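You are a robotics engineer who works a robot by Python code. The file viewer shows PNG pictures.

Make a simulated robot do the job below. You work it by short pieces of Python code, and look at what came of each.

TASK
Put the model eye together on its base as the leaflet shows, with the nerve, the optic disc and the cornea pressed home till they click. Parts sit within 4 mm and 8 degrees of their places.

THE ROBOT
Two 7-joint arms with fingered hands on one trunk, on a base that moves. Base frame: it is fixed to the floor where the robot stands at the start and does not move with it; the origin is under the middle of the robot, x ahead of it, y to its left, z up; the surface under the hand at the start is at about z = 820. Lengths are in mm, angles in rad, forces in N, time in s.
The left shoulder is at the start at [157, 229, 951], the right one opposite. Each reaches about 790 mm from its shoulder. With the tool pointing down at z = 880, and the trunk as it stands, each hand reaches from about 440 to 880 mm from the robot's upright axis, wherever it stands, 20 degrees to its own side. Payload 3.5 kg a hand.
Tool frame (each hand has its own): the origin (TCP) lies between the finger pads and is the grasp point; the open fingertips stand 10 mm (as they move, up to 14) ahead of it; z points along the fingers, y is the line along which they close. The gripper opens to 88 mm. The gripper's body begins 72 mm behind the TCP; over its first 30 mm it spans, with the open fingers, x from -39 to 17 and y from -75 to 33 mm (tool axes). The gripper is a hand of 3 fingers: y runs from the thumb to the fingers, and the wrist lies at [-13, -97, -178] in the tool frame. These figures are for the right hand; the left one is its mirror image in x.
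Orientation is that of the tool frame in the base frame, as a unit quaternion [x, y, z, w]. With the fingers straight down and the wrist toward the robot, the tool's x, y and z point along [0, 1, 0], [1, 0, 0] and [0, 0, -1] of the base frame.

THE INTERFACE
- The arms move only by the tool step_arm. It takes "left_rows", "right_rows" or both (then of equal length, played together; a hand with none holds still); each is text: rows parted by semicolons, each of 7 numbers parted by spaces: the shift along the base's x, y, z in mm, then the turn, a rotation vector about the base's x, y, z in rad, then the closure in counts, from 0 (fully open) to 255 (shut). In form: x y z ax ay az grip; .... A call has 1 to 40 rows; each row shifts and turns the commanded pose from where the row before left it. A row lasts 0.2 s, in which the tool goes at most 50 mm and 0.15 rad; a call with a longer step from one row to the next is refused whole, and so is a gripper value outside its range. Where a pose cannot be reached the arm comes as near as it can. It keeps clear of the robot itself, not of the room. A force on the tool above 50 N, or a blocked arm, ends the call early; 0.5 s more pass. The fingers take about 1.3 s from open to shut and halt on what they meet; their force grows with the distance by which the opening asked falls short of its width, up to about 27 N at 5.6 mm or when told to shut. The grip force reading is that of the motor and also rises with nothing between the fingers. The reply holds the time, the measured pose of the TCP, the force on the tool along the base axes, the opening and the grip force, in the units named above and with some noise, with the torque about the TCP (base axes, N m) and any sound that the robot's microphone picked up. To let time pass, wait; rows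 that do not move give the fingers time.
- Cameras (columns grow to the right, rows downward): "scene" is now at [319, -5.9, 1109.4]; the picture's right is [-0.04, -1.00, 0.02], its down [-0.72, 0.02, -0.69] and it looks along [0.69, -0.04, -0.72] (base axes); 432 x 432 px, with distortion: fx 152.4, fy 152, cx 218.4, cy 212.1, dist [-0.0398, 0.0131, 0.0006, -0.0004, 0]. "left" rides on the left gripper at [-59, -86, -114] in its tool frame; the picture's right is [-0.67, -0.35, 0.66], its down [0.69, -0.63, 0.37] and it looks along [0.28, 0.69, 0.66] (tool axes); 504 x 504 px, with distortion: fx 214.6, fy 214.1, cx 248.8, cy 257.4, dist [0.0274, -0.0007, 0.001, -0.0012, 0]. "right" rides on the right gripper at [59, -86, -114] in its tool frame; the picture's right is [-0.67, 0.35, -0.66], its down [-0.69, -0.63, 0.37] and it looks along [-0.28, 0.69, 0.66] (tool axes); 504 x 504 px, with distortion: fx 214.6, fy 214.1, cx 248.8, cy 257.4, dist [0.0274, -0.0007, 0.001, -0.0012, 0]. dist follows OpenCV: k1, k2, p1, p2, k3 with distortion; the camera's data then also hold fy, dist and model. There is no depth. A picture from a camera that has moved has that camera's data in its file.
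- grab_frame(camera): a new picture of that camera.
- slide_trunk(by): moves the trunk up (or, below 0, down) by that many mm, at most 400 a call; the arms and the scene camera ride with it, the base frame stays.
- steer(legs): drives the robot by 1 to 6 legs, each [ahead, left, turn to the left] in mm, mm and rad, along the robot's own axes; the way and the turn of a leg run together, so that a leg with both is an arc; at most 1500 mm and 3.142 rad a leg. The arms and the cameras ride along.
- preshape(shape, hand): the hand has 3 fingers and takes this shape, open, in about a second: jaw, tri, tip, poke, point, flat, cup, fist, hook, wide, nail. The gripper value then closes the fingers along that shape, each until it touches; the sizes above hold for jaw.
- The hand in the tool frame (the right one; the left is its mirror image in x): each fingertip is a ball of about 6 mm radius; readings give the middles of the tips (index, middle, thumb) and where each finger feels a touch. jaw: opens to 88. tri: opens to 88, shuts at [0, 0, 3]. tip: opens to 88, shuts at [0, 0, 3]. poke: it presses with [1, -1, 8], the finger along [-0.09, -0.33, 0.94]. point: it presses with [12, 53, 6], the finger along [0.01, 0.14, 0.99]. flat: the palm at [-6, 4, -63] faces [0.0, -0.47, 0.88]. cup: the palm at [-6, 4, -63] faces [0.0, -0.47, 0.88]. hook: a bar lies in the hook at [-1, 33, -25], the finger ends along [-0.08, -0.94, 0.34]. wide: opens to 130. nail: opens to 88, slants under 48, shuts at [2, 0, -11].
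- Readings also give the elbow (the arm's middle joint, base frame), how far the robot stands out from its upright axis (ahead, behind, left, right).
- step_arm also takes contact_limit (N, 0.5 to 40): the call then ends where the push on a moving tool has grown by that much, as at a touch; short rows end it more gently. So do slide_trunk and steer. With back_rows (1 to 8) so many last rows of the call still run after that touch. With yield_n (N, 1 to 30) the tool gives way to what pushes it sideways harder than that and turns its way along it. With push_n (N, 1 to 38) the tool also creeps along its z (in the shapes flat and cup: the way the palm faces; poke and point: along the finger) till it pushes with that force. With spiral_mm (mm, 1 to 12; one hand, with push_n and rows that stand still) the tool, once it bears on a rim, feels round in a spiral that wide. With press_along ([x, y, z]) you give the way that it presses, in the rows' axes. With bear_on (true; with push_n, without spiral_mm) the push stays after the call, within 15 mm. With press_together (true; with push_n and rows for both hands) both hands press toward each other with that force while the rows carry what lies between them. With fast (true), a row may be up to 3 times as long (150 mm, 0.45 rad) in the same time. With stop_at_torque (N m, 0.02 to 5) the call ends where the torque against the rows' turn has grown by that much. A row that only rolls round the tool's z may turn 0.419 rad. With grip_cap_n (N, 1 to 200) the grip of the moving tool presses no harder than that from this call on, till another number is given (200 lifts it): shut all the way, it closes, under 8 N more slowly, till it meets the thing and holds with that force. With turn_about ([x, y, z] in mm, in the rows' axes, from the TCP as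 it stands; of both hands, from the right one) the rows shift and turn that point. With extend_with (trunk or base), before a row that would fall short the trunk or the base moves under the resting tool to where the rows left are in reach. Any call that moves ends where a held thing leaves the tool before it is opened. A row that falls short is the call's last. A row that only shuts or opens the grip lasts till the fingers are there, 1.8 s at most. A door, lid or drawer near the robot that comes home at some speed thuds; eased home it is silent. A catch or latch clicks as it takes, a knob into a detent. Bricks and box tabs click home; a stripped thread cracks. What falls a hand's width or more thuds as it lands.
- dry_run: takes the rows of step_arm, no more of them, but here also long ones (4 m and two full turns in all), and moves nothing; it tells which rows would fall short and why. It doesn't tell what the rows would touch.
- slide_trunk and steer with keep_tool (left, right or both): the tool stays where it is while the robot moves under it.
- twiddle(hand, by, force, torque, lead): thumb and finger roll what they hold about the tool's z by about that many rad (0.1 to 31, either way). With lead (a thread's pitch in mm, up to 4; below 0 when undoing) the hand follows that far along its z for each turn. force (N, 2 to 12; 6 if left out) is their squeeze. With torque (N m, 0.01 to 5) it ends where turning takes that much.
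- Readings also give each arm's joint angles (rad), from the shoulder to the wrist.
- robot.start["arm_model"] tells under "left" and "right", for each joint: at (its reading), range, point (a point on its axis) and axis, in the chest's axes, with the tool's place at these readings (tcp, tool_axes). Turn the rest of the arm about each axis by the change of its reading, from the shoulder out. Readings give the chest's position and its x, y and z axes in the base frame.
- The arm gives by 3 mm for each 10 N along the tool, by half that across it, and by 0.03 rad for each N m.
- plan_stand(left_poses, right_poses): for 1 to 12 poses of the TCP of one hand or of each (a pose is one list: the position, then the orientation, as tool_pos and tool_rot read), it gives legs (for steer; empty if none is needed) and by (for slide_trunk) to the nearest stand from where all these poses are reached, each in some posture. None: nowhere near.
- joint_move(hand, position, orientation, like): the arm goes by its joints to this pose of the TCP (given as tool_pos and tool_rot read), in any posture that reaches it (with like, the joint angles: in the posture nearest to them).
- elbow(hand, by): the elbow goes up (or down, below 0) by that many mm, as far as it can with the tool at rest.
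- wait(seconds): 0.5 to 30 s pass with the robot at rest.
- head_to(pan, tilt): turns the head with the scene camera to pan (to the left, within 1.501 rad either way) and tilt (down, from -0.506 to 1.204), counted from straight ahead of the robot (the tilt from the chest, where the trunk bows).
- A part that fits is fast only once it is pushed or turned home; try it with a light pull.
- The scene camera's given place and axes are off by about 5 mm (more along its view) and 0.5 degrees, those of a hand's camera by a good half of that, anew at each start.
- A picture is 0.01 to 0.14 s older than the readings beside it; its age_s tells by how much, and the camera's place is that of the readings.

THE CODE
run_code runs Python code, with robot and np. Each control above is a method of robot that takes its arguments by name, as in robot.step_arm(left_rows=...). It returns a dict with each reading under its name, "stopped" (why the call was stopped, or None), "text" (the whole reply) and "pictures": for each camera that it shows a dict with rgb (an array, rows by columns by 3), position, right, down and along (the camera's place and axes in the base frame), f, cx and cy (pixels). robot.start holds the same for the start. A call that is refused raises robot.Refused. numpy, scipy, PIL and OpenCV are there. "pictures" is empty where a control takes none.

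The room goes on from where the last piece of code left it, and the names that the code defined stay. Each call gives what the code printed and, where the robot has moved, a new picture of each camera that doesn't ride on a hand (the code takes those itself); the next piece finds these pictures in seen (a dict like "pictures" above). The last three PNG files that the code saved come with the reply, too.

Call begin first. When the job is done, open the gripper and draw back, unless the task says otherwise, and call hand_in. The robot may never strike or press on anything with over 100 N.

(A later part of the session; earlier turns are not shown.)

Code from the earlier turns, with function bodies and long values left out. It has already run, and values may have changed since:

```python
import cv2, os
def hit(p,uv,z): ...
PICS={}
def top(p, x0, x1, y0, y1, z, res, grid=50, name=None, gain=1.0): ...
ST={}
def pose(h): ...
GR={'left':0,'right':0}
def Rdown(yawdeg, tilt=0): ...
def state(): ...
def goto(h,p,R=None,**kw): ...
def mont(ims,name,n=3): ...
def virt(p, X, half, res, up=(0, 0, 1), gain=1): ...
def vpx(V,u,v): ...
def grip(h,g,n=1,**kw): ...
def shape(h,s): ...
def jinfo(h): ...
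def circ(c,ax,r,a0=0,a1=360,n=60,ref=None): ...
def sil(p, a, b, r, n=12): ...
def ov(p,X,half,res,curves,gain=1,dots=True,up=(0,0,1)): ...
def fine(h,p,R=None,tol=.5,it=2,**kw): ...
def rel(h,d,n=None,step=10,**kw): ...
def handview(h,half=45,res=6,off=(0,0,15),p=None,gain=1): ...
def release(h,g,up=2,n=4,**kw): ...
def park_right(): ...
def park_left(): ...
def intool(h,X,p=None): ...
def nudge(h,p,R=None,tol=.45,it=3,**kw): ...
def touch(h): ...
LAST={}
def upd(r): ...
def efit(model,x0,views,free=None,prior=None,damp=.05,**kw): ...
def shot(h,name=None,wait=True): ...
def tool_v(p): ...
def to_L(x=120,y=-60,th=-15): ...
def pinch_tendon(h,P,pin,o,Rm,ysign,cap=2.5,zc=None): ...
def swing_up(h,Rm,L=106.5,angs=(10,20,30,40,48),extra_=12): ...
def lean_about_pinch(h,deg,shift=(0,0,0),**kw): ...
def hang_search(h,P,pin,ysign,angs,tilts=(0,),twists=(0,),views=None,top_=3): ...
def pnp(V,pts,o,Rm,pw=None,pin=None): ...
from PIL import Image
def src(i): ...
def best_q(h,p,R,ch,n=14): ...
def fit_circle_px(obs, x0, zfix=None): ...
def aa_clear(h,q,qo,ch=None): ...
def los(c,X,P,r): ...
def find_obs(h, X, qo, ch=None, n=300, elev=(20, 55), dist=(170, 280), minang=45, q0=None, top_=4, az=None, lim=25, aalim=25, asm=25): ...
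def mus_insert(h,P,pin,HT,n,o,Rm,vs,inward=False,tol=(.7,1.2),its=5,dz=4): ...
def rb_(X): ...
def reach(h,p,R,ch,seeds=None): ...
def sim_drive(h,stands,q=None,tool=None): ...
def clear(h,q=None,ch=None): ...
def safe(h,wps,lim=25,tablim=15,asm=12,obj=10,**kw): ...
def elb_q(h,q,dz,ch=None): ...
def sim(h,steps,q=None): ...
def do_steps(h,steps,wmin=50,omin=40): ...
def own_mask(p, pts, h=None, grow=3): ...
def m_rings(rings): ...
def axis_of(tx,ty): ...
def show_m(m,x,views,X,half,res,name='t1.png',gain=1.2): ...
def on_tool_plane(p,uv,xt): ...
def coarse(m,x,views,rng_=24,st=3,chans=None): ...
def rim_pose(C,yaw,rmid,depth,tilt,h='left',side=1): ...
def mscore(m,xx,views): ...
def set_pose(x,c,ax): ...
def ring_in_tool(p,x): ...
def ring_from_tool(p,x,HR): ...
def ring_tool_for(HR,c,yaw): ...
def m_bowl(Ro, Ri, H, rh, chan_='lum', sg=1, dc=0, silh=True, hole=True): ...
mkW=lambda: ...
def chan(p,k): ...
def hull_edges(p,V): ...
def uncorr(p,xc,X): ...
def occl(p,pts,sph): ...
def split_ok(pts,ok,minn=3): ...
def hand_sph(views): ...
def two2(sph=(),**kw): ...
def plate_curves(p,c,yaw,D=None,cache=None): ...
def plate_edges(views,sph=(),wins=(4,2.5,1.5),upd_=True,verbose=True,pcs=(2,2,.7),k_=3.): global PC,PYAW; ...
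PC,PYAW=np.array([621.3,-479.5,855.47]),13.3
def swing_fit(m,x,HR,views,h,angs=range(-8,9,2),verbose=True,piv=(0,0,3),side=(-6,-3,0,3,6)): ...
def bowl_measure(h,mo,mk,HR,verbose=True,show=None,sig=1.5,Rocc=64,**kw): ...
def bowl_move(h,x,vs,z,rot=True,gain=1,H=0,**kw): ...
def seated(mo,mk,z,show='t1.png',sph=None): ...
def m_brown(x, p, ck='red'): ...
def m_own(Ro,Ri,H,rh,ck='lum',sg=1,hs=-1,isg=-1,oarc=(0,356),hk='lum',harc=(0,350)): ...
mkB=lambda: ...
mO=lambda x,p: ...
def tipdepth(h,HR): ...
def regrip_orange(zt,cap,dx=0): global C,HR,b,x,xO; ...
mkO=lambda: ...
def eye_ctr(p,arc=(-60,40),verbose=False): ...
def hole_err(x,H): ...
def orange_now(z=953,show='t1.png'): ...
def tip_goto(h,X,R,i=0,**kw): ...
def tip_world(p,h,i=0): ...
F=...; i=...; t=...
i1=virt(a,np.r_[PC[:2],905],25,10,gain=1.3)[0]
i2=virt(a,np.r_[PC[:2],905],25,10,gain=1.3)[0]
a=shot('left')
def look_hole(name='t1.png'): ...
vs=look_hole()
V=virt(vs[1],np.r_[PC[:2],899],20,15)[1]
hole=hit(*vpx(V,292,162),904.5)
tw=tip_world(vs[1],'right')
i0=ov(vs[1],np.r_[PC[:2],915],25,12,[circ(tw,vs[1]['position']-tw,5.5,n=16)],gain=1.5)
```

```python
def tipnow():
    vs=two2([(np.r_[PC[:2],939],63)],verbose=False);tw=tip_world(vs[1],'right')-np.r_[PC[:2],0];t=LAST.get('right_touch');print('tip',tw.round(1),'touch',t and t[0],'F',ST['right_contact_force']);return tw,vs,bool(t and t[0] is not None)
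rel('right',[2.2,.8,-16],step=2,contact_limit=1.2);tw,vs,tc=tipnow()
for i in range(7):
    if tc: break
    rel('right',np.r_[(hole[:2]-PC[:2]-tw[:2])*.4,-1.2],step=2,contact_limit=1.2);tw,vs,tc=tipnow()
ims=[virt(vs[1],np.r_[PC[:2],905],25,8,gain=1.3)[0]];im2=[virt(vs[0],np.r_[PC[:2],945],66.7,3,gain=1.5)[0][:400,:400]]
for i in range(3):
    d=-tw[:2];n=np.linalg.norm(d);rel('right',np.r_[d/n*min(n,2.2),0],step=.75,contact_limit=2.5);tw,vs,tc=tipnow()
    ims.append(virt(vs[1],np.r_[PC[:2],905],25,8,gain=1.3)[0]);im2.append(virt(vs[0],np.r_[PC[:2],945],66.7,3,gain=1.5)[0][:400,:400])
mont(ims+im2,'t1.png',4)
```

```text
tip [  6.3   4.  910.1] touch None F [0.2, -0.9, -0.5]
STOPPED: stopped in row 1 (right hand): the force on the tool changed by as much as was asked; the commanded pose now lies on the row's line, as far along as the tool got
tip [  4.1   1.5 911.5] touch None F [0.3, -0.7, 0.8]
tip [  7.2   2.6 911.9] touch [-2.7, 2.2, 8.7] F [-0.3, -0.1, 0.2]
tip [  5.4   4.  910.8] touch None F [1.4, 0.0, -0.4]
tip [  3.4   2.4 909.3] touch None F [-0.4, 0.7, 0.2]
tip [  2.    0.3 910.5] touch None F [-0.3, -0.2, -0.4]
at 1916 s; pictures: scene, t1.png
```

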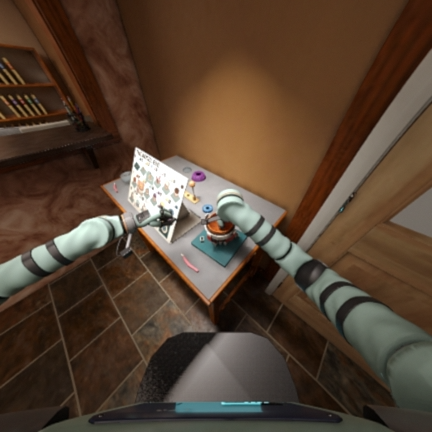

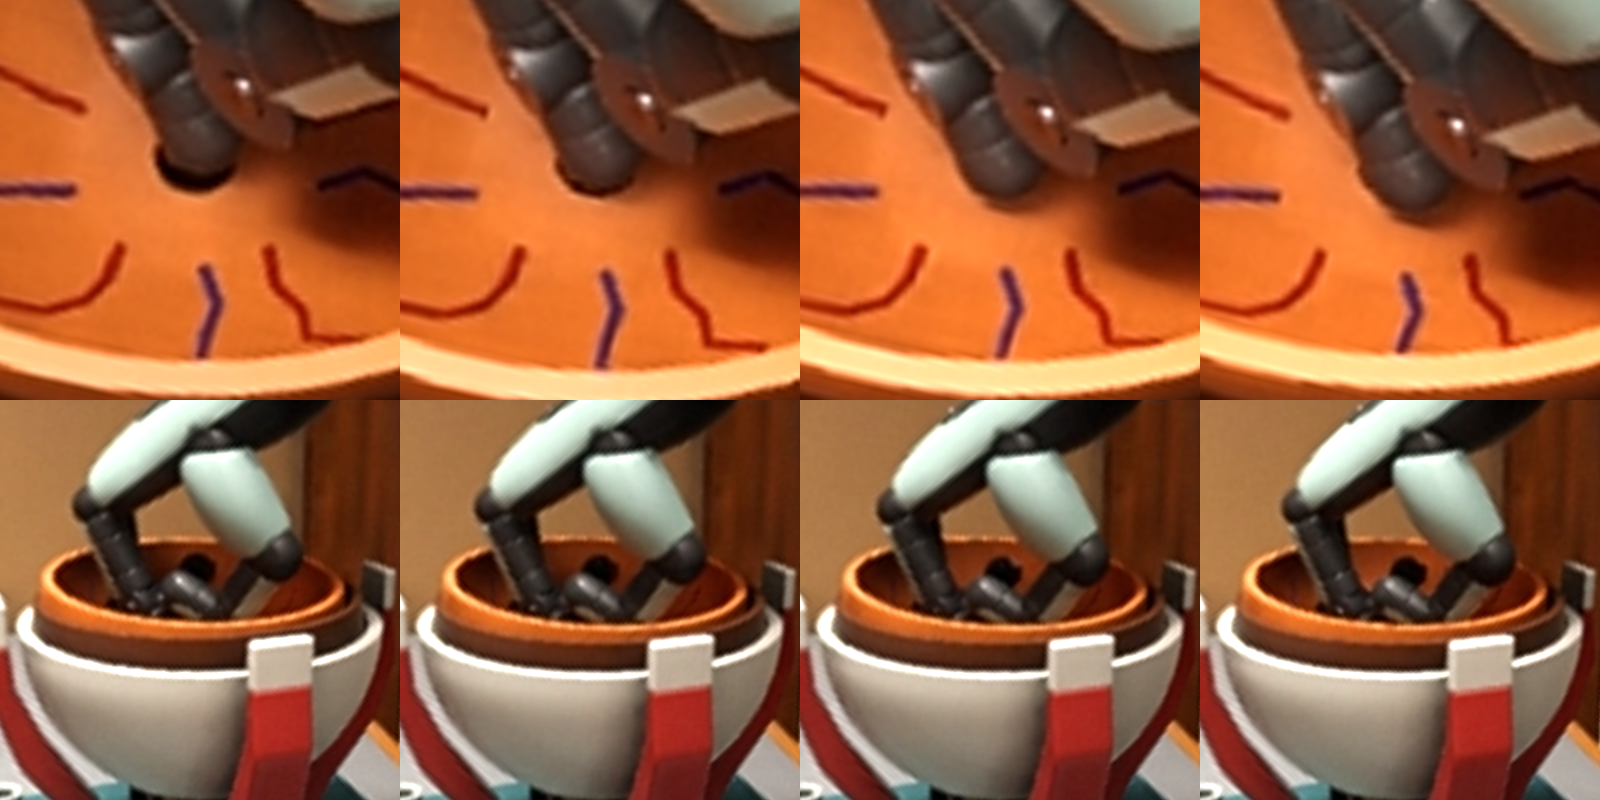

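```python
def floor_img(p): return top(p,PC[0]-30,PC[0]+30,PC[1]-30,PC[1]+30,905.5,8,grid=0)[...,1].astype(np.float32)
ref=floor_img(vs[1]);h0=np.array([6.3,2.6])
TB=(slice(275,400),slice(170,400))
def hole_now(p):
    im=floor_img(p);r=cv2.matchTemplate(cv2.GaussianBlur(im,(0,0),2)-cv2.GaussianBlur(im,(0,0),12),(cv2.GaussianBlur(ref,(0,0),2)-cv2.GaussianBlur(ref,(0,0),12))[TB],cv2.TM_CCOEFF_NORMED);_,sc,_,(u,v)=cv2.minMaxLoc(r)
    return h0+[-(v-TB[0].start)/8,-(u-TB[1].start)/8],sc
rel('right',[4,2.3,1.5],step=1.5);tw,vs,tc=tipnow();print(hole_now(vs[1]))
r=rel('right',[0,0,-8],step=1,contact_limit=1.6);upd(robot.wait(seconds=.6));print(ST['right_mean force']);tw,vs,tc=tipnow();hn,sc=hole_now(vs[1]);print(hn,sc)
i0=ref.copy();cv2.rectangle(i0,(170,275),(400,400),255)
mont([np.dstack([i0]*3).astype(np.uint8),np.dstack([floor_img(vs[1])]*3).astype(np.uint8),virt(vs[1],np.r_[PC[:2],905],30,8,gain=1.3)[0]],'t1.png',3)
```

```text
tip [  5.1   2.6 911.3] touch None F [0.5, 0.7, -0.6]
(array([6.425, 2.725]), 0.8089576363563538)
STOPPED: stopped in row 8 (right hand): the force on the tool changed by as much as was asked; the commanded pose now lies on the row's line, as far along as the tool got
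[-0.85, 0.04, 0.76]
tip [  3.6   2.1 907.1] touch [1.8, -5.5, 6.6] F [-0.5, 0.4, 0.7]
[6.925 2.725] 0.5606220364570618
at 1921 s; pictures: scene, t1.png
```

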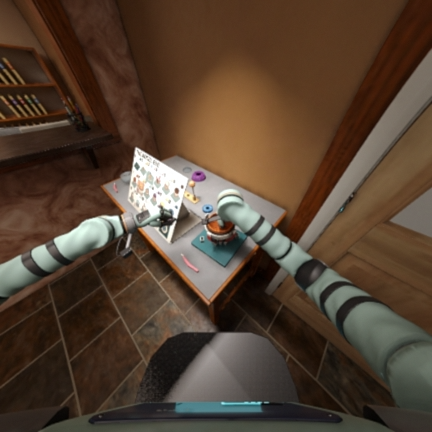

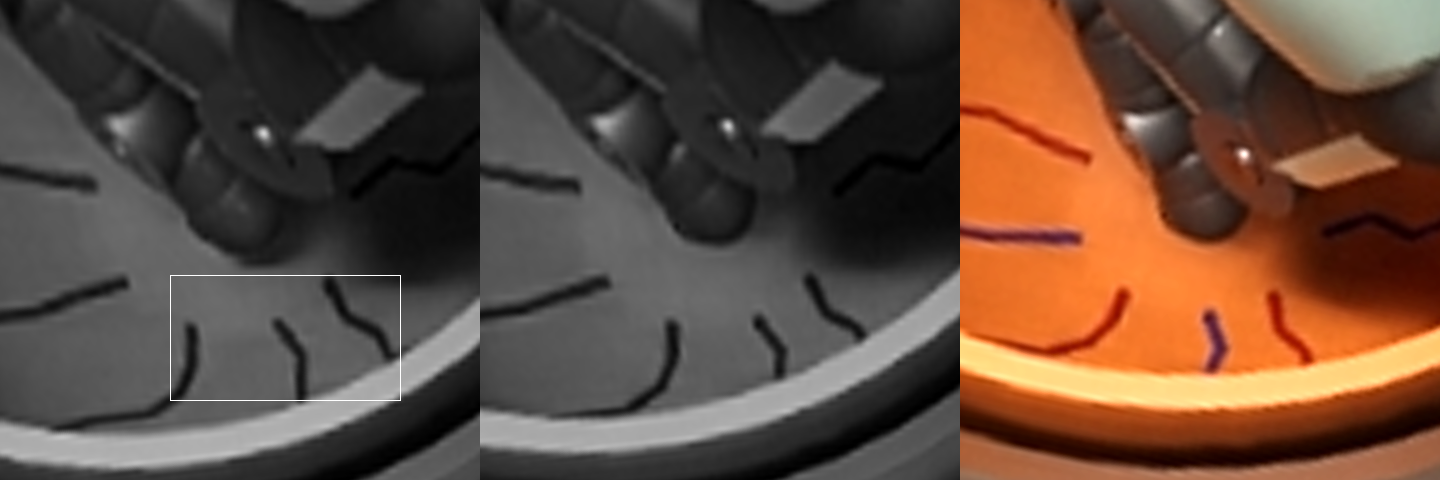

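```python
TB=(slice(255,365),slice(40,215));hn,sc=hole_now(vs[1]);print(hn,sc);ims=[];im2=[]
for i in range(7):
    n=np.linalg.norm(hn);rel('right',np.r_[-hn/n*min(max(n,.8),1.6),0],step=.8,contact_limit=3);upd(robot.wait(seconds=.5));fm=ST['right_mean force'];tw,vs,tc=tipnow();hn,sc=hole_now(vs[1]);print('   hole',hn.round(1),round(sc,2),fm)
    ims.append(virt(vs[1],np.r_[PC[:2],905],25,8,gain=1.3)[0]);im2.append(virt(vs[0],np.r_[PC[:2],945],66.7,3,gain=1.5)[0][:400,:400])
    if sc<.5 or not tc: break
mont(ims[-4:]+im2[-4:],'t1.png',min(4,len(ims)))
```

```text
[6.425 2.475] 0.9640611410140991
tip [  4.4   2.9 905.1] touch [0.6, 5.0, 5.3] F [-0.5, 0.3, 1.1]
   hole [6.  1.7] 0.97 [-0.47, -0.59, 1.34]
tip [  2.1  -1.  906.6] touch [2.3, -1.3, 4.6] F [0.7, -0.8, 0.6]
   hole [5.6 1.2] 0.97 [-0.47, -0.09, 1.46]
tip [ -0.3  -2.4 907.5] touch [5.3, 0.8, 9.0] F [-0.4, -0.5, 0.7]
   hole [-3.8 -2.3] 0.89 [0.1, 0.51, 0.57]
tip [  1.7   0.5 909.1] touch None F [0.0, 0.0, 0.4]
   hole [-3.7 -2.3] 0.91 [-0.25, -0.11, -0.09]
at 1929 s; pictures: scene, t1.png
```

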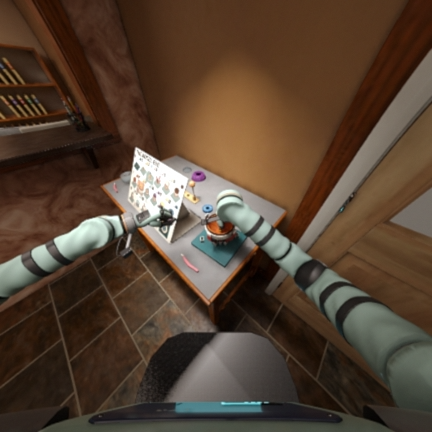

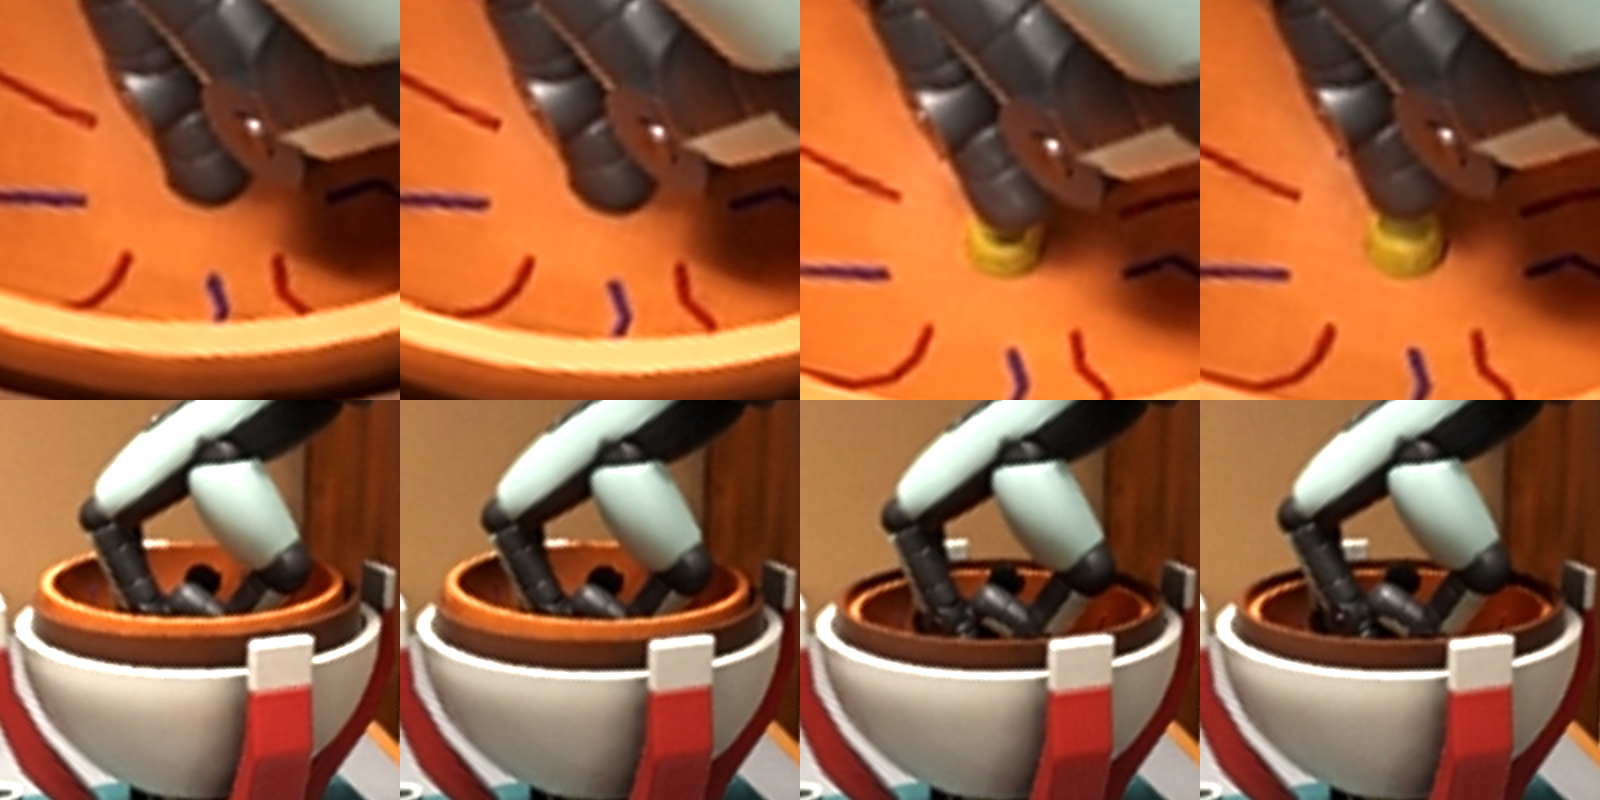

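```python
rel('right',[0,0,70],step=6,contact_limit=3);safe('right',[(np.r_[PC[:2]+[30,25],1010],Rdown(58,0))],asm=0)
vs=two2([(np.r_[PC[:2],939],63)]);PICS['ors']=vs
def m_stack(x,p):
    # x: centre offsets (2) and z of white, brown, orange rims; tilts of each
    out=[];v=p['position']-np.r_[PC[:2],0];v[2]=0;low=p['position'][2]-940<120
    for i,(r,arc,k,sg) in enumerate([(56,(-65,65),'lum',-1),(51,(-65,65),'lum',0),(49.8,(100,260),'org',1)]):
        if low and i==0: r,arc,sg=60,(95,125),0
        out.append((circ(np.r_[PC[:2]+x[5*i:5*i+2],x[5*i+2]],axis_of(*x[5*i+3:5*i+5]),r,*arc,40,v),k,sg))
    out.append((circ(np.r_[PC[:2]+x[10:12],x[12]],axis_of(*x[13:15]),46.5,0,355,80,v),'lum',0) if not low else (circ(np.r_[PC[:2]+x[10:12],x[12]],axis_of(*x[13:15]),46.5,110,250,40,v),'lum',0))
    return out
x0=np.array([0,0,939,0,0,0,0,947.5,0,0,0,0,942,0,0.])
x=efit(m_stack,x0,vs,free=[2,7,10,11,12,13,14],wins=(4,2,1.5),gmin=2.5)
mont([ov(p,np.r_[PC[:2],930],75,4.5,[c[0] for c in m_stack(x,p)],gain=1.3) for p in vs],'t1.png',2)
```

```text
plate [ 623.43 -477.77   13.19] corr [-0.6  0.6 -0.7 -0.1 -0.9 -0.2  0.3  1.2  0.6 -0.2  0.6 -0.2]
fit [  0.     0.   939.43   0.     0.     0.     0.   946.39   0.     0.    -0.15  -0.54 944.2    0.31  -0.37] n 362 med 0.2 sd [0.16 0.11 0.06 0.05 0.19 0.29 0.19]
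at 1933 s; pictures: scene, t1.png
```

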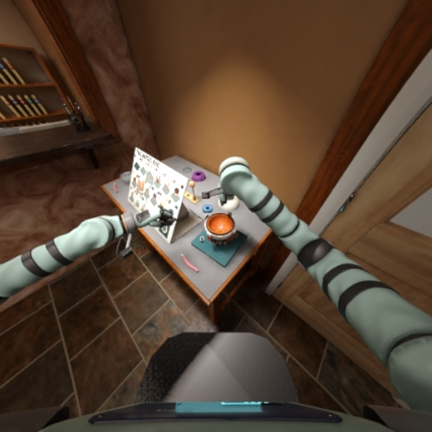

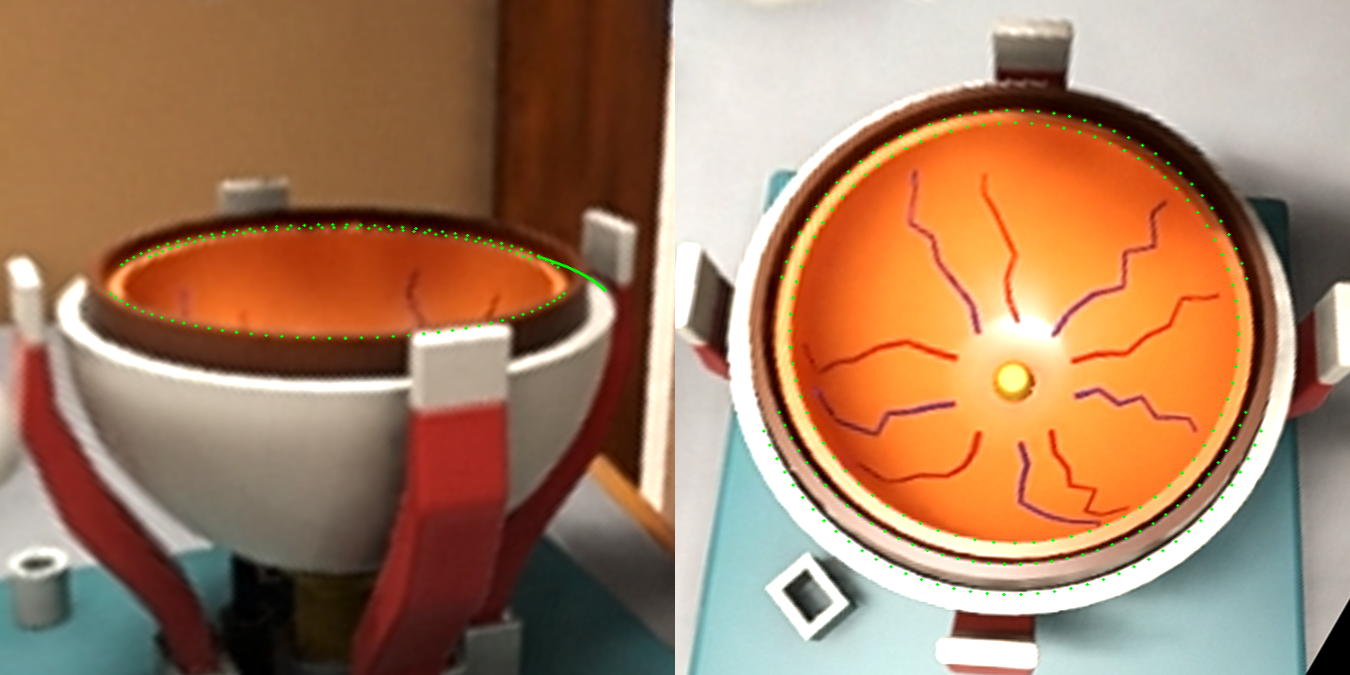

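```python
safe('left',[(pose('left')[0]+[-40,-40,120],Rdown(5,25))]);park_left()
safe('right',[(pose('right')[0]+[20,-30,70],pose('right')[1]),([740,-640,1130],Rdown(90,15))],asm=0);shape('right','fist');park_right()
to_L();upd(robot.head_to(pan=.6,tilt=.6))
shape('left','nail');grip('left',160,n=3);print(ST['left_opening'],ST['left_fingertips'])
safe('left',[([620,150,1220],Rdown(-20,5))]);safe('left',[([610,215,1000],Rdown(-25,0)),([612,225,890],Rdown(-25,0))]);jinfo('left');a=shot('left')
safe('left',[([640,215,900],Rdown(-45,-15))]);b=shot('left');PICS['od1'],PICS['od2']=a,b
mont([virt(p,X,hf,300/hf,gain=1.2)[0] for X,hf in (([590,212,824],20),([583,288,824],30)) for p in (a,b)],'t1.png',2);print(a['position'],b['position'])
```

```text
base [65.3, -82.2, -0.26] stopped None out [460.0, 237.0, 550.0, 516.0]
base [120.8, -62.1, -0.255] stopped None out [463.0, 258.0, 552.0, 515.0]
32.0 [[-1.4, 21.7, -10.8], [8.8, -3.3, -39.3], [0.7, -22.9, -11.8]]
left pos [612.2, 222.1, 889.3] q [0.675, 1.78, -1.168, 2.112, 0.908, -0.476, 1.077] elb [354.9, 428.4, 1241.8] {'leaf': 96, 'wall': 255, 'tab': 83, 'counter': 60, 'asm': 594, 'obj': 43}
[ 506.867  204.183 1005.917] [ 558.501  211.355 1035.497]
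at 1964 s; pictures: scene, t1.png
```

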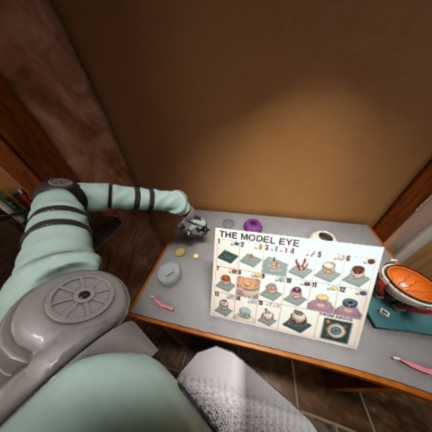

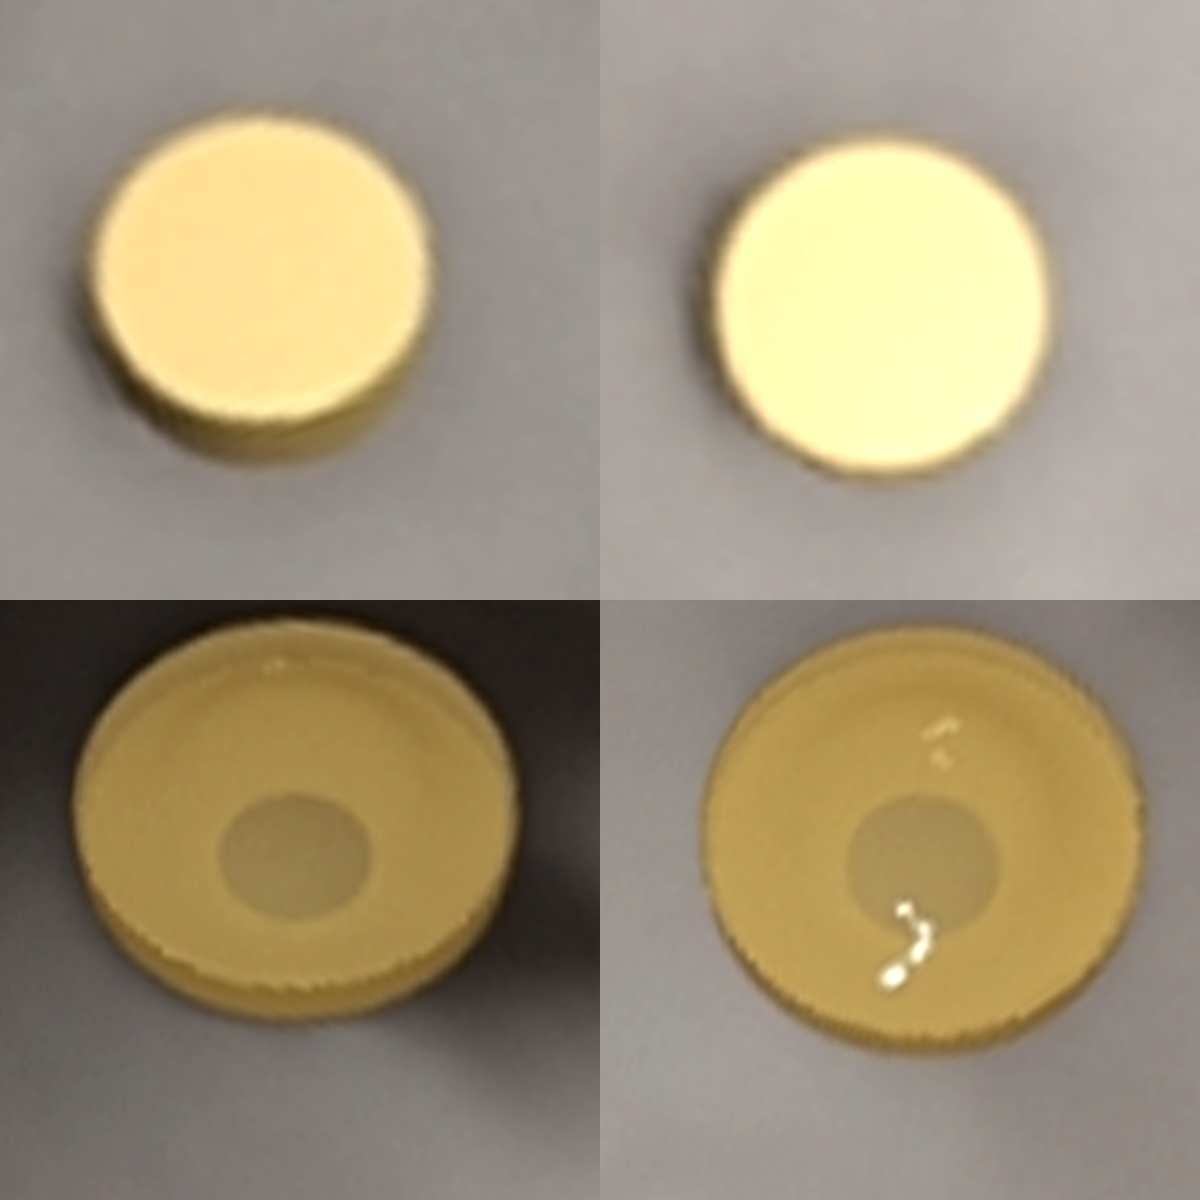

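```python
def m_disc(x,p,ck='yel'):
    # cx,cy,ztop,r,zbot
    v=p['position']-np.r_[x[:2],0];v[2]=0;Z=[0,0,1]
    return [(circ(np.r_[x[:2],x[2]],Z,x[3],90,270,30,v),ck,1),(circ(np.r_[x[:2],x[4]],Z,x[3],-70,70,24,v),ck,1),(circ(np.r_[x[:2],x[2]],Z,x[3]-.3,-60,60,20,v),'lum',0)]
xD=efit(m_disc,[590,213,828,11.3,820.3],[a],free=[0,1,2,3],wins=(5,3,1.5));xD2=efit(m_disc,xD,[b],free=[0,1,3],wins=(5,3,1.5))
def m_lens(x,p):
    v=p['position']-np.r_[x[:2],0];v[2]=0
    return m_disc(x,p)+[(circ(np.r_[x[:2],820.2],[0,0,1],x[5],0,350,24,v),'yel',-1)]
xL=efit(m_lens,[582,288,830,22,824,7.7],[a],wins=(5,3,1.5),gmin=2);xL2=efit(m_lens,xL,[b],free=[0,1,3],wins=(5,3,1.5),gmin=2)
mont([ov(a,[590,212,824],20,12,[c[0] for c in m_disc(xD,a)]),ov(a,[583,288,824],30,8,[c[0] for c in m_lens(xL,a)],gain=1.3),ov(b,[583,288,824],30,8,[c[0] for c in m_lens(xL2,b)],gain=1.3)],'t1.png',3)
```

```text
fit [590.83 214.65 826.7   11.15 820.3 ] n 79 med 0.08 sd [0.17 0.07 0.39 0.06]
fit [589.36 213.21 826.7   11.01 820.3 ] n 79 med 0.07 sd [0.06 0.06 0.04]
fit [587.62 294.08 823.31  22.71 828.24   7.68] n 81 med 0.18 sd [0.1  0.1  0.3  0.12 0.38 0.08]
fit [587.27 293.83 823.31  23.38 828.24   7.68] n 98 med 0.46 sd [0.1  0.11 0.09]
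at 1964 s; pictures: t1.png
```

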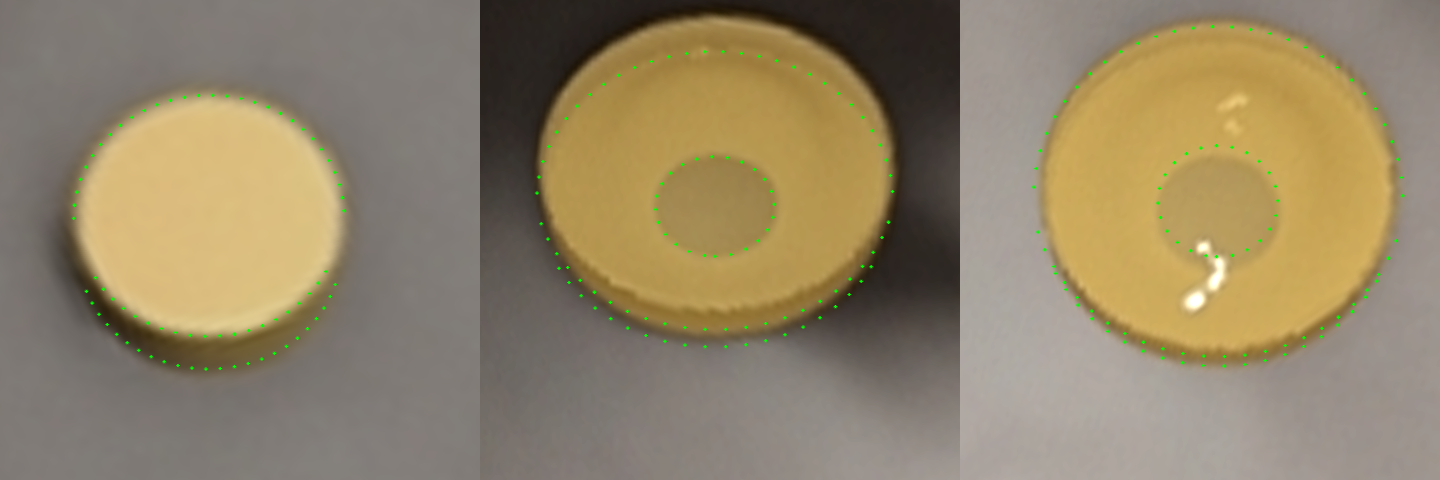

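```python
shape('left','jaw');grip('left',150,n=3);print(ST['left_opening'],ST['left_fingertips']);Rp=Rdown(-25)
safe('left',[([590,214,870],Rp)],obj=5);off=np.array([1.5,-.5,0]);fine('left',np.r_[590,214,846]-Rp.apply(off),Rp,step=6)
a=shot('left');xD=efit(m_disc,np.r_[590,214,827.3,11.2,820.3],[a],free=[0,1],wins=(6,3,1.5));print(intool('left',np.r_[xD[:2],824]))
nudge('left',np.r_[xD[:2],838]-Rp.apply(off),Rp,it=2);a=shot('left');xD=efit(m_disc,xD,[a],free=[0,1],wins=(3,1.5));print(intool('left',np.r_[xD[:2],824]))
r=goto('left',np.r_[xD[:2],825]-Rp.apply(off),Rp,step=1.5,contact_limit=2);state();touch('left');print(pose('left')[0]);jinfo('left')
Image.fromarray(handview('left',45,8)).save('t1.png')
```

```text
36.1 [[-4.9, 24.0, 2.4], [9.3, 23.8, 2.9], [0.6, -25.3, 2.2]]
fit [592.31 213.03 827.3   11.2  820.3 ] n 79 med 0.09 sd [0.06 0.08]
[-0.705  1.696 23.704]
fit [589.66 213.18 827.3   11.2  820.3 ] n 75 med 0.2 sd [0.08 0.13]
[ 0.088 -2.195 13.711]
STOPPED: stopped in row 8 (left hand): the force on the tool changed by as much as was asked; the commanded pose now lies on the row's line, as far along as the tool got
   open 36.2 gf 0.1 F [-0.1, -0.2, 0.5] tips [[-4.9, 24.0, 2.4], [9.3, 23.8, 2.9], [0.6, -25.3, 2.2]] touch [[-8.4, 24.9, 10.5], None, None]
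[591.  211.7 830.1]
left pos [591.0, 211.7, 830.1] q [0.623, 1.672, -1.255, 2.098, 0.518, -0.49, 1.388] elb [366.6, 425.8, 1202.2] {'leaf': 89, 'wall': 278, 'tab': 24, 'counter': 24, 'asm': 584, 'obj': 21}
at 1979 s; pictures: scene, t1.png
```

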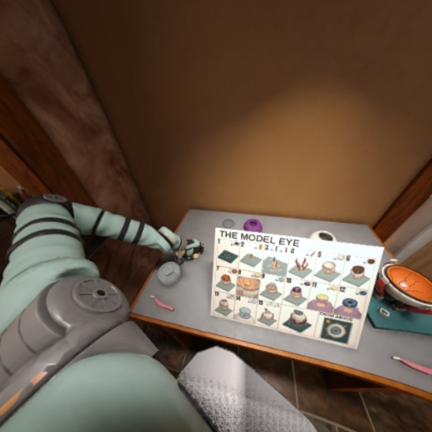

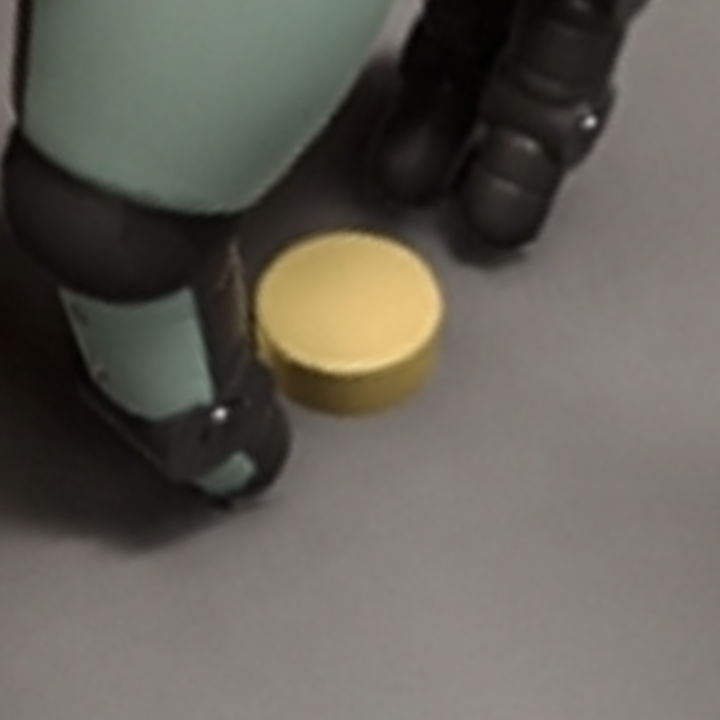

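```python
rel('left',[0,0,1.5],step=1.5);grip('left',180,n=3);state();touch('left')
r=rel('left',[0,0,-5],step=1,contact_limit=2.5);state();touch('left');print(pose('left')[0])
grip('left',255,n=4,grip_cap_n=5);state();touch('left');print(pose('left')[0]);i1=handview('left',35,8)
rel('left',[0,0,8],step=2);upd(robot.wait(seconds=1));touch('left');i2=handview('left',35,8)
mont([i1,i2],'t1.png',2)
```

```text
open 27.5 gf 0.0 F [0.4, -0.2, 0.0] tips [[-4.9, 18.7, 3.4], [9.1, 19.1, 3.0], [-0.5, -20.2, 2.2]] touch None
STOPPED: stopped in row 4 (left hand): the force on the tool changed by as much as was asked; the commanded pose now lies on the row's line, as far along as the tool got
   open 23.3 gf 0.0 F [-0.3, 1.0, 2.6] tips [[-4.9, 18.0, 4.1], [9.1, 19.1, 3.0], [0.4, -19.9, 3.2]] touch [[-8.6, 20.3, 10.8], None, [-2.9, -23.5, 10.0]]
[591.9 212.  831.2]
   open 19.6 gf 4.4 F [-0.5, 0.1, 0.5] tips [[-5.3, 13.7, 3.2], [8.8, 15.3, 3.6], [-0.7, -14.7, 2.3]] touch [[-2.0, 10.1, 2.7], [7.0, 11.6, 4.9], [1.4, -9.8, 2.2]]
[591.  211.2 830.5]
   open 18.6 gf 5.0 F [-0.2, -0.7, 1.1] tips [[-4.9, 13.4, 2.7], [9.7, 16.1, 3.5], [0.4, -14.8, 2.1]] touch [[-1.8, 10.4, 3.6], [7.2, 11.1, 2.4], [1.7, -10.5, 2.1]]
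at 1988 s; pictures: scene, t1.png
```

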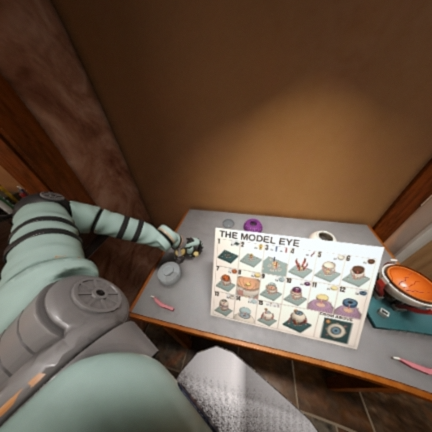

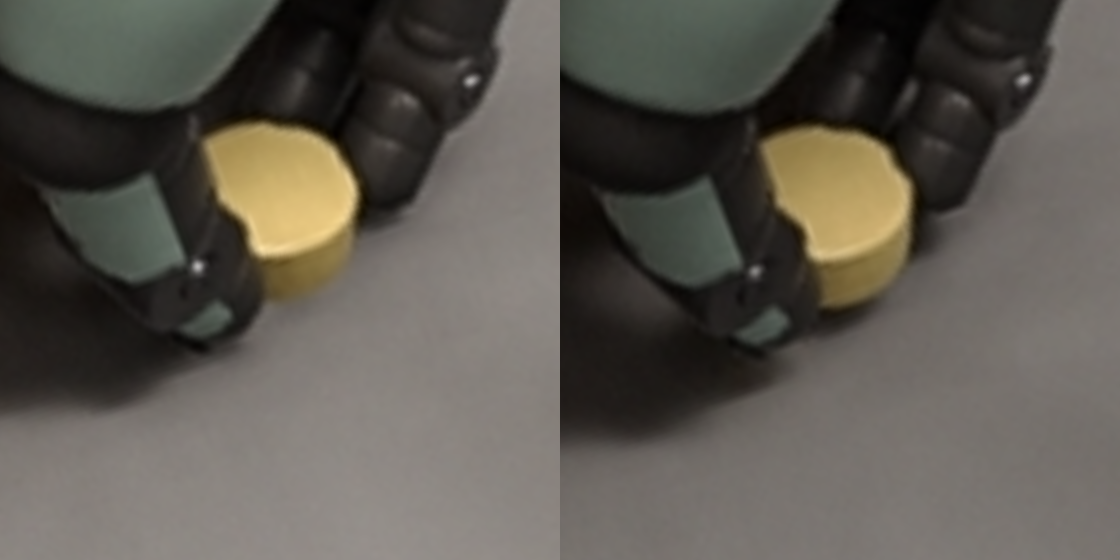

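```python
def m_dheld(x,p,r=11.2,H=7.5):
    ax=axis_of(x[3],x[4]);c=np.array(x[:3]);v=p['position']-c;v=v-ax*(v@ax)
    return [(circ(c,ax,r,100,215,20,v),'yel',1),(circ(c-ax*H,ax,r,-5,75,14,v),'yel',1),(circ(c,ax,r-.3,-10,70,14,v),'lum',0)]+[(sil(p,c-ax*1,c-ax*(H-1),r,n=5)[1],'yel',0)]
ims=[]
for i in range(4):
    a=shot('left');pp,RR=tool_v(a);x0=np.r_[pp+RR.apply([1,-.5,2.5]),0,0]
    x=efit(m_dheld,x0,[a],free=[0,1,2],wins=(4,2,1.5),verbose=False,prior=lambda x:(x[:3]-x0[:3])*.3);print(ring_in_tool(a,x)[0].round(2),end=' ');touch('left')
    ims.append(ov(a,pp+RR.apply([0,0,5]),22,10,[c[0] for c in m_dheld(x,a)],gain=1.3))
    if i<3: upd(robot.wait(seconds=5))
mont(ims,'t1.png',4)
```

```text
[3.53 0.21 1.49]    open 18.6 gf 5.4 F [-0.2, 0.7, -0.4] tips [[-4.9, 13.4, 2.7], [9.7, 16.1, 3.5], [0.4, -14.8, 2.1]] touch [[-2.5, 9.1, 3.2], [6.6, 10.6, 2.5], [0.9, -10.0, 2.4]]
[3.26 0.29 1.6 ]    open 16.9 gf 4.9 F [-0.4, 0.5, -0.5] tips [[-4.5, 14.1, 2.6], [8.7, 15.0, 2.7], [0.3, -13.9, 2.4]] touch [[-1.4, 10.8, 2.9], [6.9, 11.0, 3.3], [1.3, -10.3, 1.7]]
[3.54 1.04 2.4 ]    open 19.3 gf 5.3 F [0.2, 0.6, -0.2] tips [[-4.5, 12.6, 2.3], [8.7, 15.0, 2.7], [0.3, -13.9, 2.4]] touch [[-3.2, 9.9, 2.4], [7.2, 10.3, 2.5], [1.0, -9.7, 1.9]]
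[2.81 0.33 1.89]    open 15.3 gf 5.2 F [0.0, 0.5, 0.5] tips [[-4.4, 14.2, 3.2], [9.9, 14.2, 2.9], [0.4, -13.8, 3.2]] touch [[-3.0, 9.7, 3.0], [6.7, 11.0, 3.1], [1.3, -9.2, 2.0]]
at 2005 s; pictures: scene, t1.png
```

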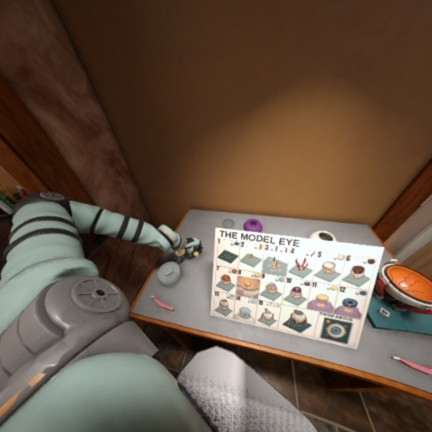

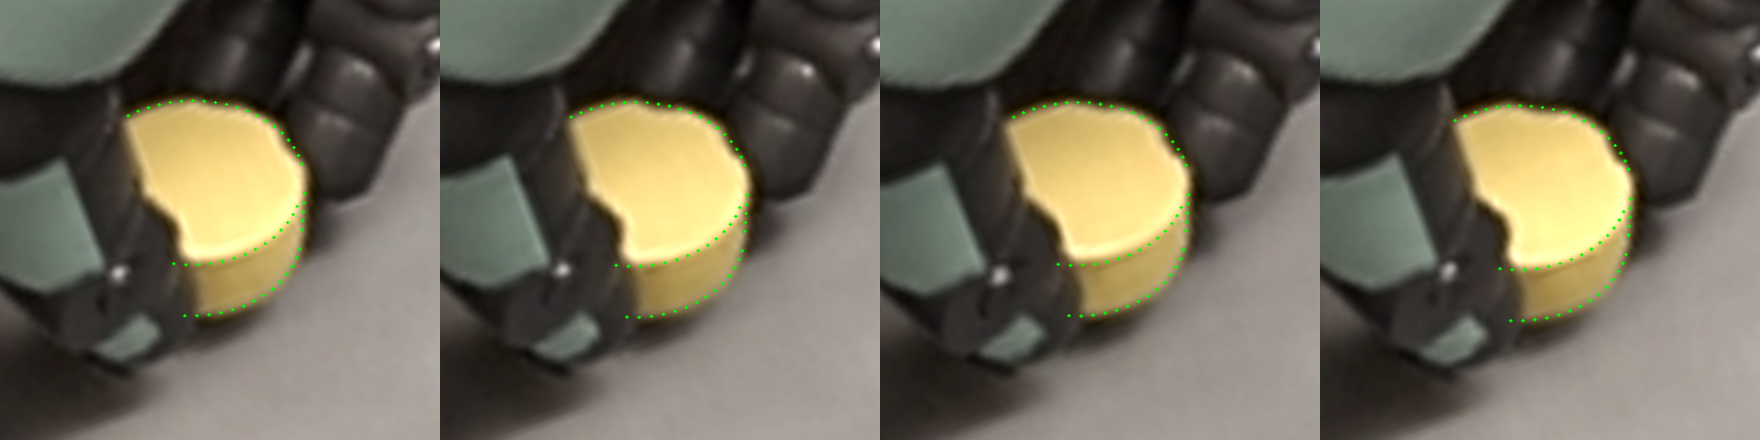

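```python
r=rel('left',[0,0,-10],step=1.5,contact_limit=1.5);GR['left']=195;release('left',160,up=0,n=3);rel('left',[0,0,22],step=4)
shape('left','nail');grip('left',160,n=3);state();print(ST['left_fingertips'])
a=shot('left');xD=efit(m_disc,np.r_[xD[:2],827.5,11.2,820.3],[a],free=[0,1],wins=(6,3,1.5));print(intool('left',np.r_[xD[:2],824]))
off=np.array([-.5,-.5,0]);fine('left',np.r_[xD[:2],828]-Rp.apply(off),Rp,step=5,contact_limit=2.5);jinfo('left')
for i in range(2):
    a=shot('left');xD=efit(m_disc,xD,[a],free=[0,1],wins=(3,1.5),verbose=False);e=intool('left',np.r_[xD[:2],824]);print(e)
    if abs(e[0]-off[0])<.6: break
    rel('left',Rp.apply(np.r_[(e[:2]-off[:2])*.8,0]),step=2)
Image.fromarray(handview('left',45,8,off=(0,0,-5))).save('t1.png')
```

```text
STOPPED: stopped in row 7 (left hand): the force on the tool changed by as much as was asked; the commanded pose now lies on the row's line, as far along as the tool got
[[-1.8, 22.5, -10.7], [8.0, -3.0, -40.2], [-1.0, -22.5, -12.5]]
fit [595.16 213.63 827.5   11.2  820.3 ] n 67 med 0.07 sd [0.07 0.09]
[ 2.917  1.307 27.599]
left pos [593.9, 214.2, 827.8] q [0.609, 1.66, -1.237, 2.08, 0.522, -0.492, 1.381] elb [364.6, 426.7, 1201.0] {'leaf': 89, 'wall': 273, 'tab': 22, 'counter': 21, 'asm': 586, 'obj': 21}
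[-1.895  0.506  3.795]
[-1.722 -2.488  3.889]
at 2022 s; pictures: scene, t1.png
```

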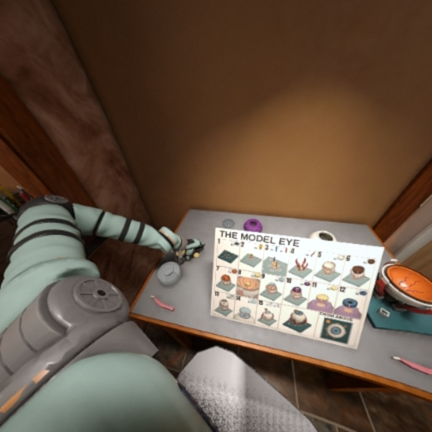

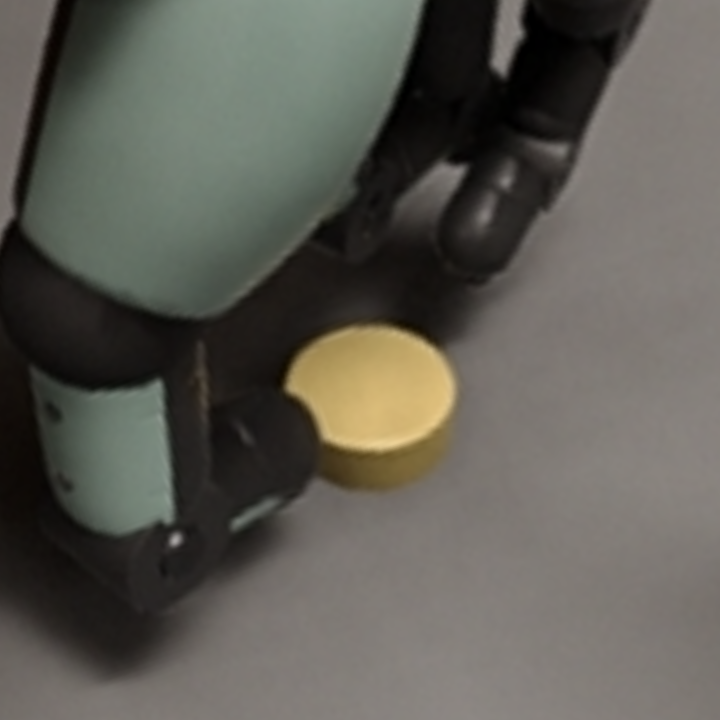

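```python
upd(robot.elbow(hand='left',by=15));jinfo('left')
for i in range(3):
    a=shot('left');xD=efit(m_disc,xD,[a],free=[0,1],wins=(4,1.5),verbose=False);e=intool('left',np.r_[xD[:2],824]);print(e)
    if abs(e[0]-off[0])<.7: break
    rel('left',Rp.apply(np.r_[(e[:2]-off[:2])*.7,0]),step=2)
r=rel('left',[0,0,-16],step=1.5,contact_limit=2.5);state();touch('left');jinfo('left')
a=shot('left');xD=efit(m_disc,xD,[a],free=[0,1],wins=(4,1.5),verbose=False);print(intool('left',np.r_[xD[:2],824]))
grip('left',255,n=4,grip_cap_n=5,push_n=2);state();touch('left');i1=handview('left',35,8,off=(0,0,-10))
rel('left',[0,0,10],step=3);upd(robot.wait(seconds=1));touch('left');i2=handview('left',35,8,off=(0,0,-10))
upd(robot.wait(seconds=10));touch('left');mont([i1,i2,handview('left',35,8,off=(0,0,-10))],'t1.png',3)
```

```text
left pos [593.2, 212.8, 827.7] q [0.768, 1.644, -1.44, 2.065, 0.428, -0.473, 1.487] elb [377.5, 422.9, 1210.5] {'leaf': 89, 'wall': 274, 'tab': 22, 'counter': 29, 'asm': 585, 'obj': 21}
[2.519 2.125 4.088]
[-1.669 -1.666  4.013]
[0.273 0.387 3.698]
STOPPED: stopped in row 10 (left hand): the force on the tool changed by as much as was asked; the commanded pose now lies on the row's line, as far along as the tool got
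   open 32.6 gf 0.1 F [0.2, 1.2, 3.8] tips [[-0.8, 22.7, -11.0], [8.4, -2.8, -39.1], [-1.0, -22.5, -12.5]] touch [[-3.5, 18.5, -3.8], None, None]
left pos [597.4, 213.2, 815.9] q [0.733, 1.611, -1.422, 2.026, 0.389, -0.463, 1.503] elb [382.2, 419.8, 1199.2] {'leaf': 91, 'wall': 272, 'tab': 10, 'counter': 20, 'asm': 586, 'obj': 14}
[-1.998 -3.661 -8.094]
   open 17.5 gf 4.9 F [0.4, 1.3, 2.4] tips [[-1.9, 12.8, -12.0], [7.3, -3.0, -45.2], [-2.3, -15.8, -11.4]] touch [[-2.4, 9.8, -8.6], None, [-2.7, -11.5, -12.2]]
   open 16.1 gf 5.1 F [1.1, -0.2, -0.6] tips [[-1.6, 13.7, -9.9], [7.0, -2.8, -47.9], [-2.3, -15.8, -11.4]] touch [[-1.5, 10.0, -9.5], None, [-1.6, -10.9, -12.6]]
   open 15.5 gf 5.1 F [-0.2, -0.9, 0.3] tips [[-1.6, 13.7, -9.9], [7.0, -2.8, -47.9], [-1.5, -15.8, -10.7]] touch [[0.1, 8.8, -9.2], None, [-1.1, -12.1, -11.7]]
at 2046 s; pictures: scene, t1.png
```

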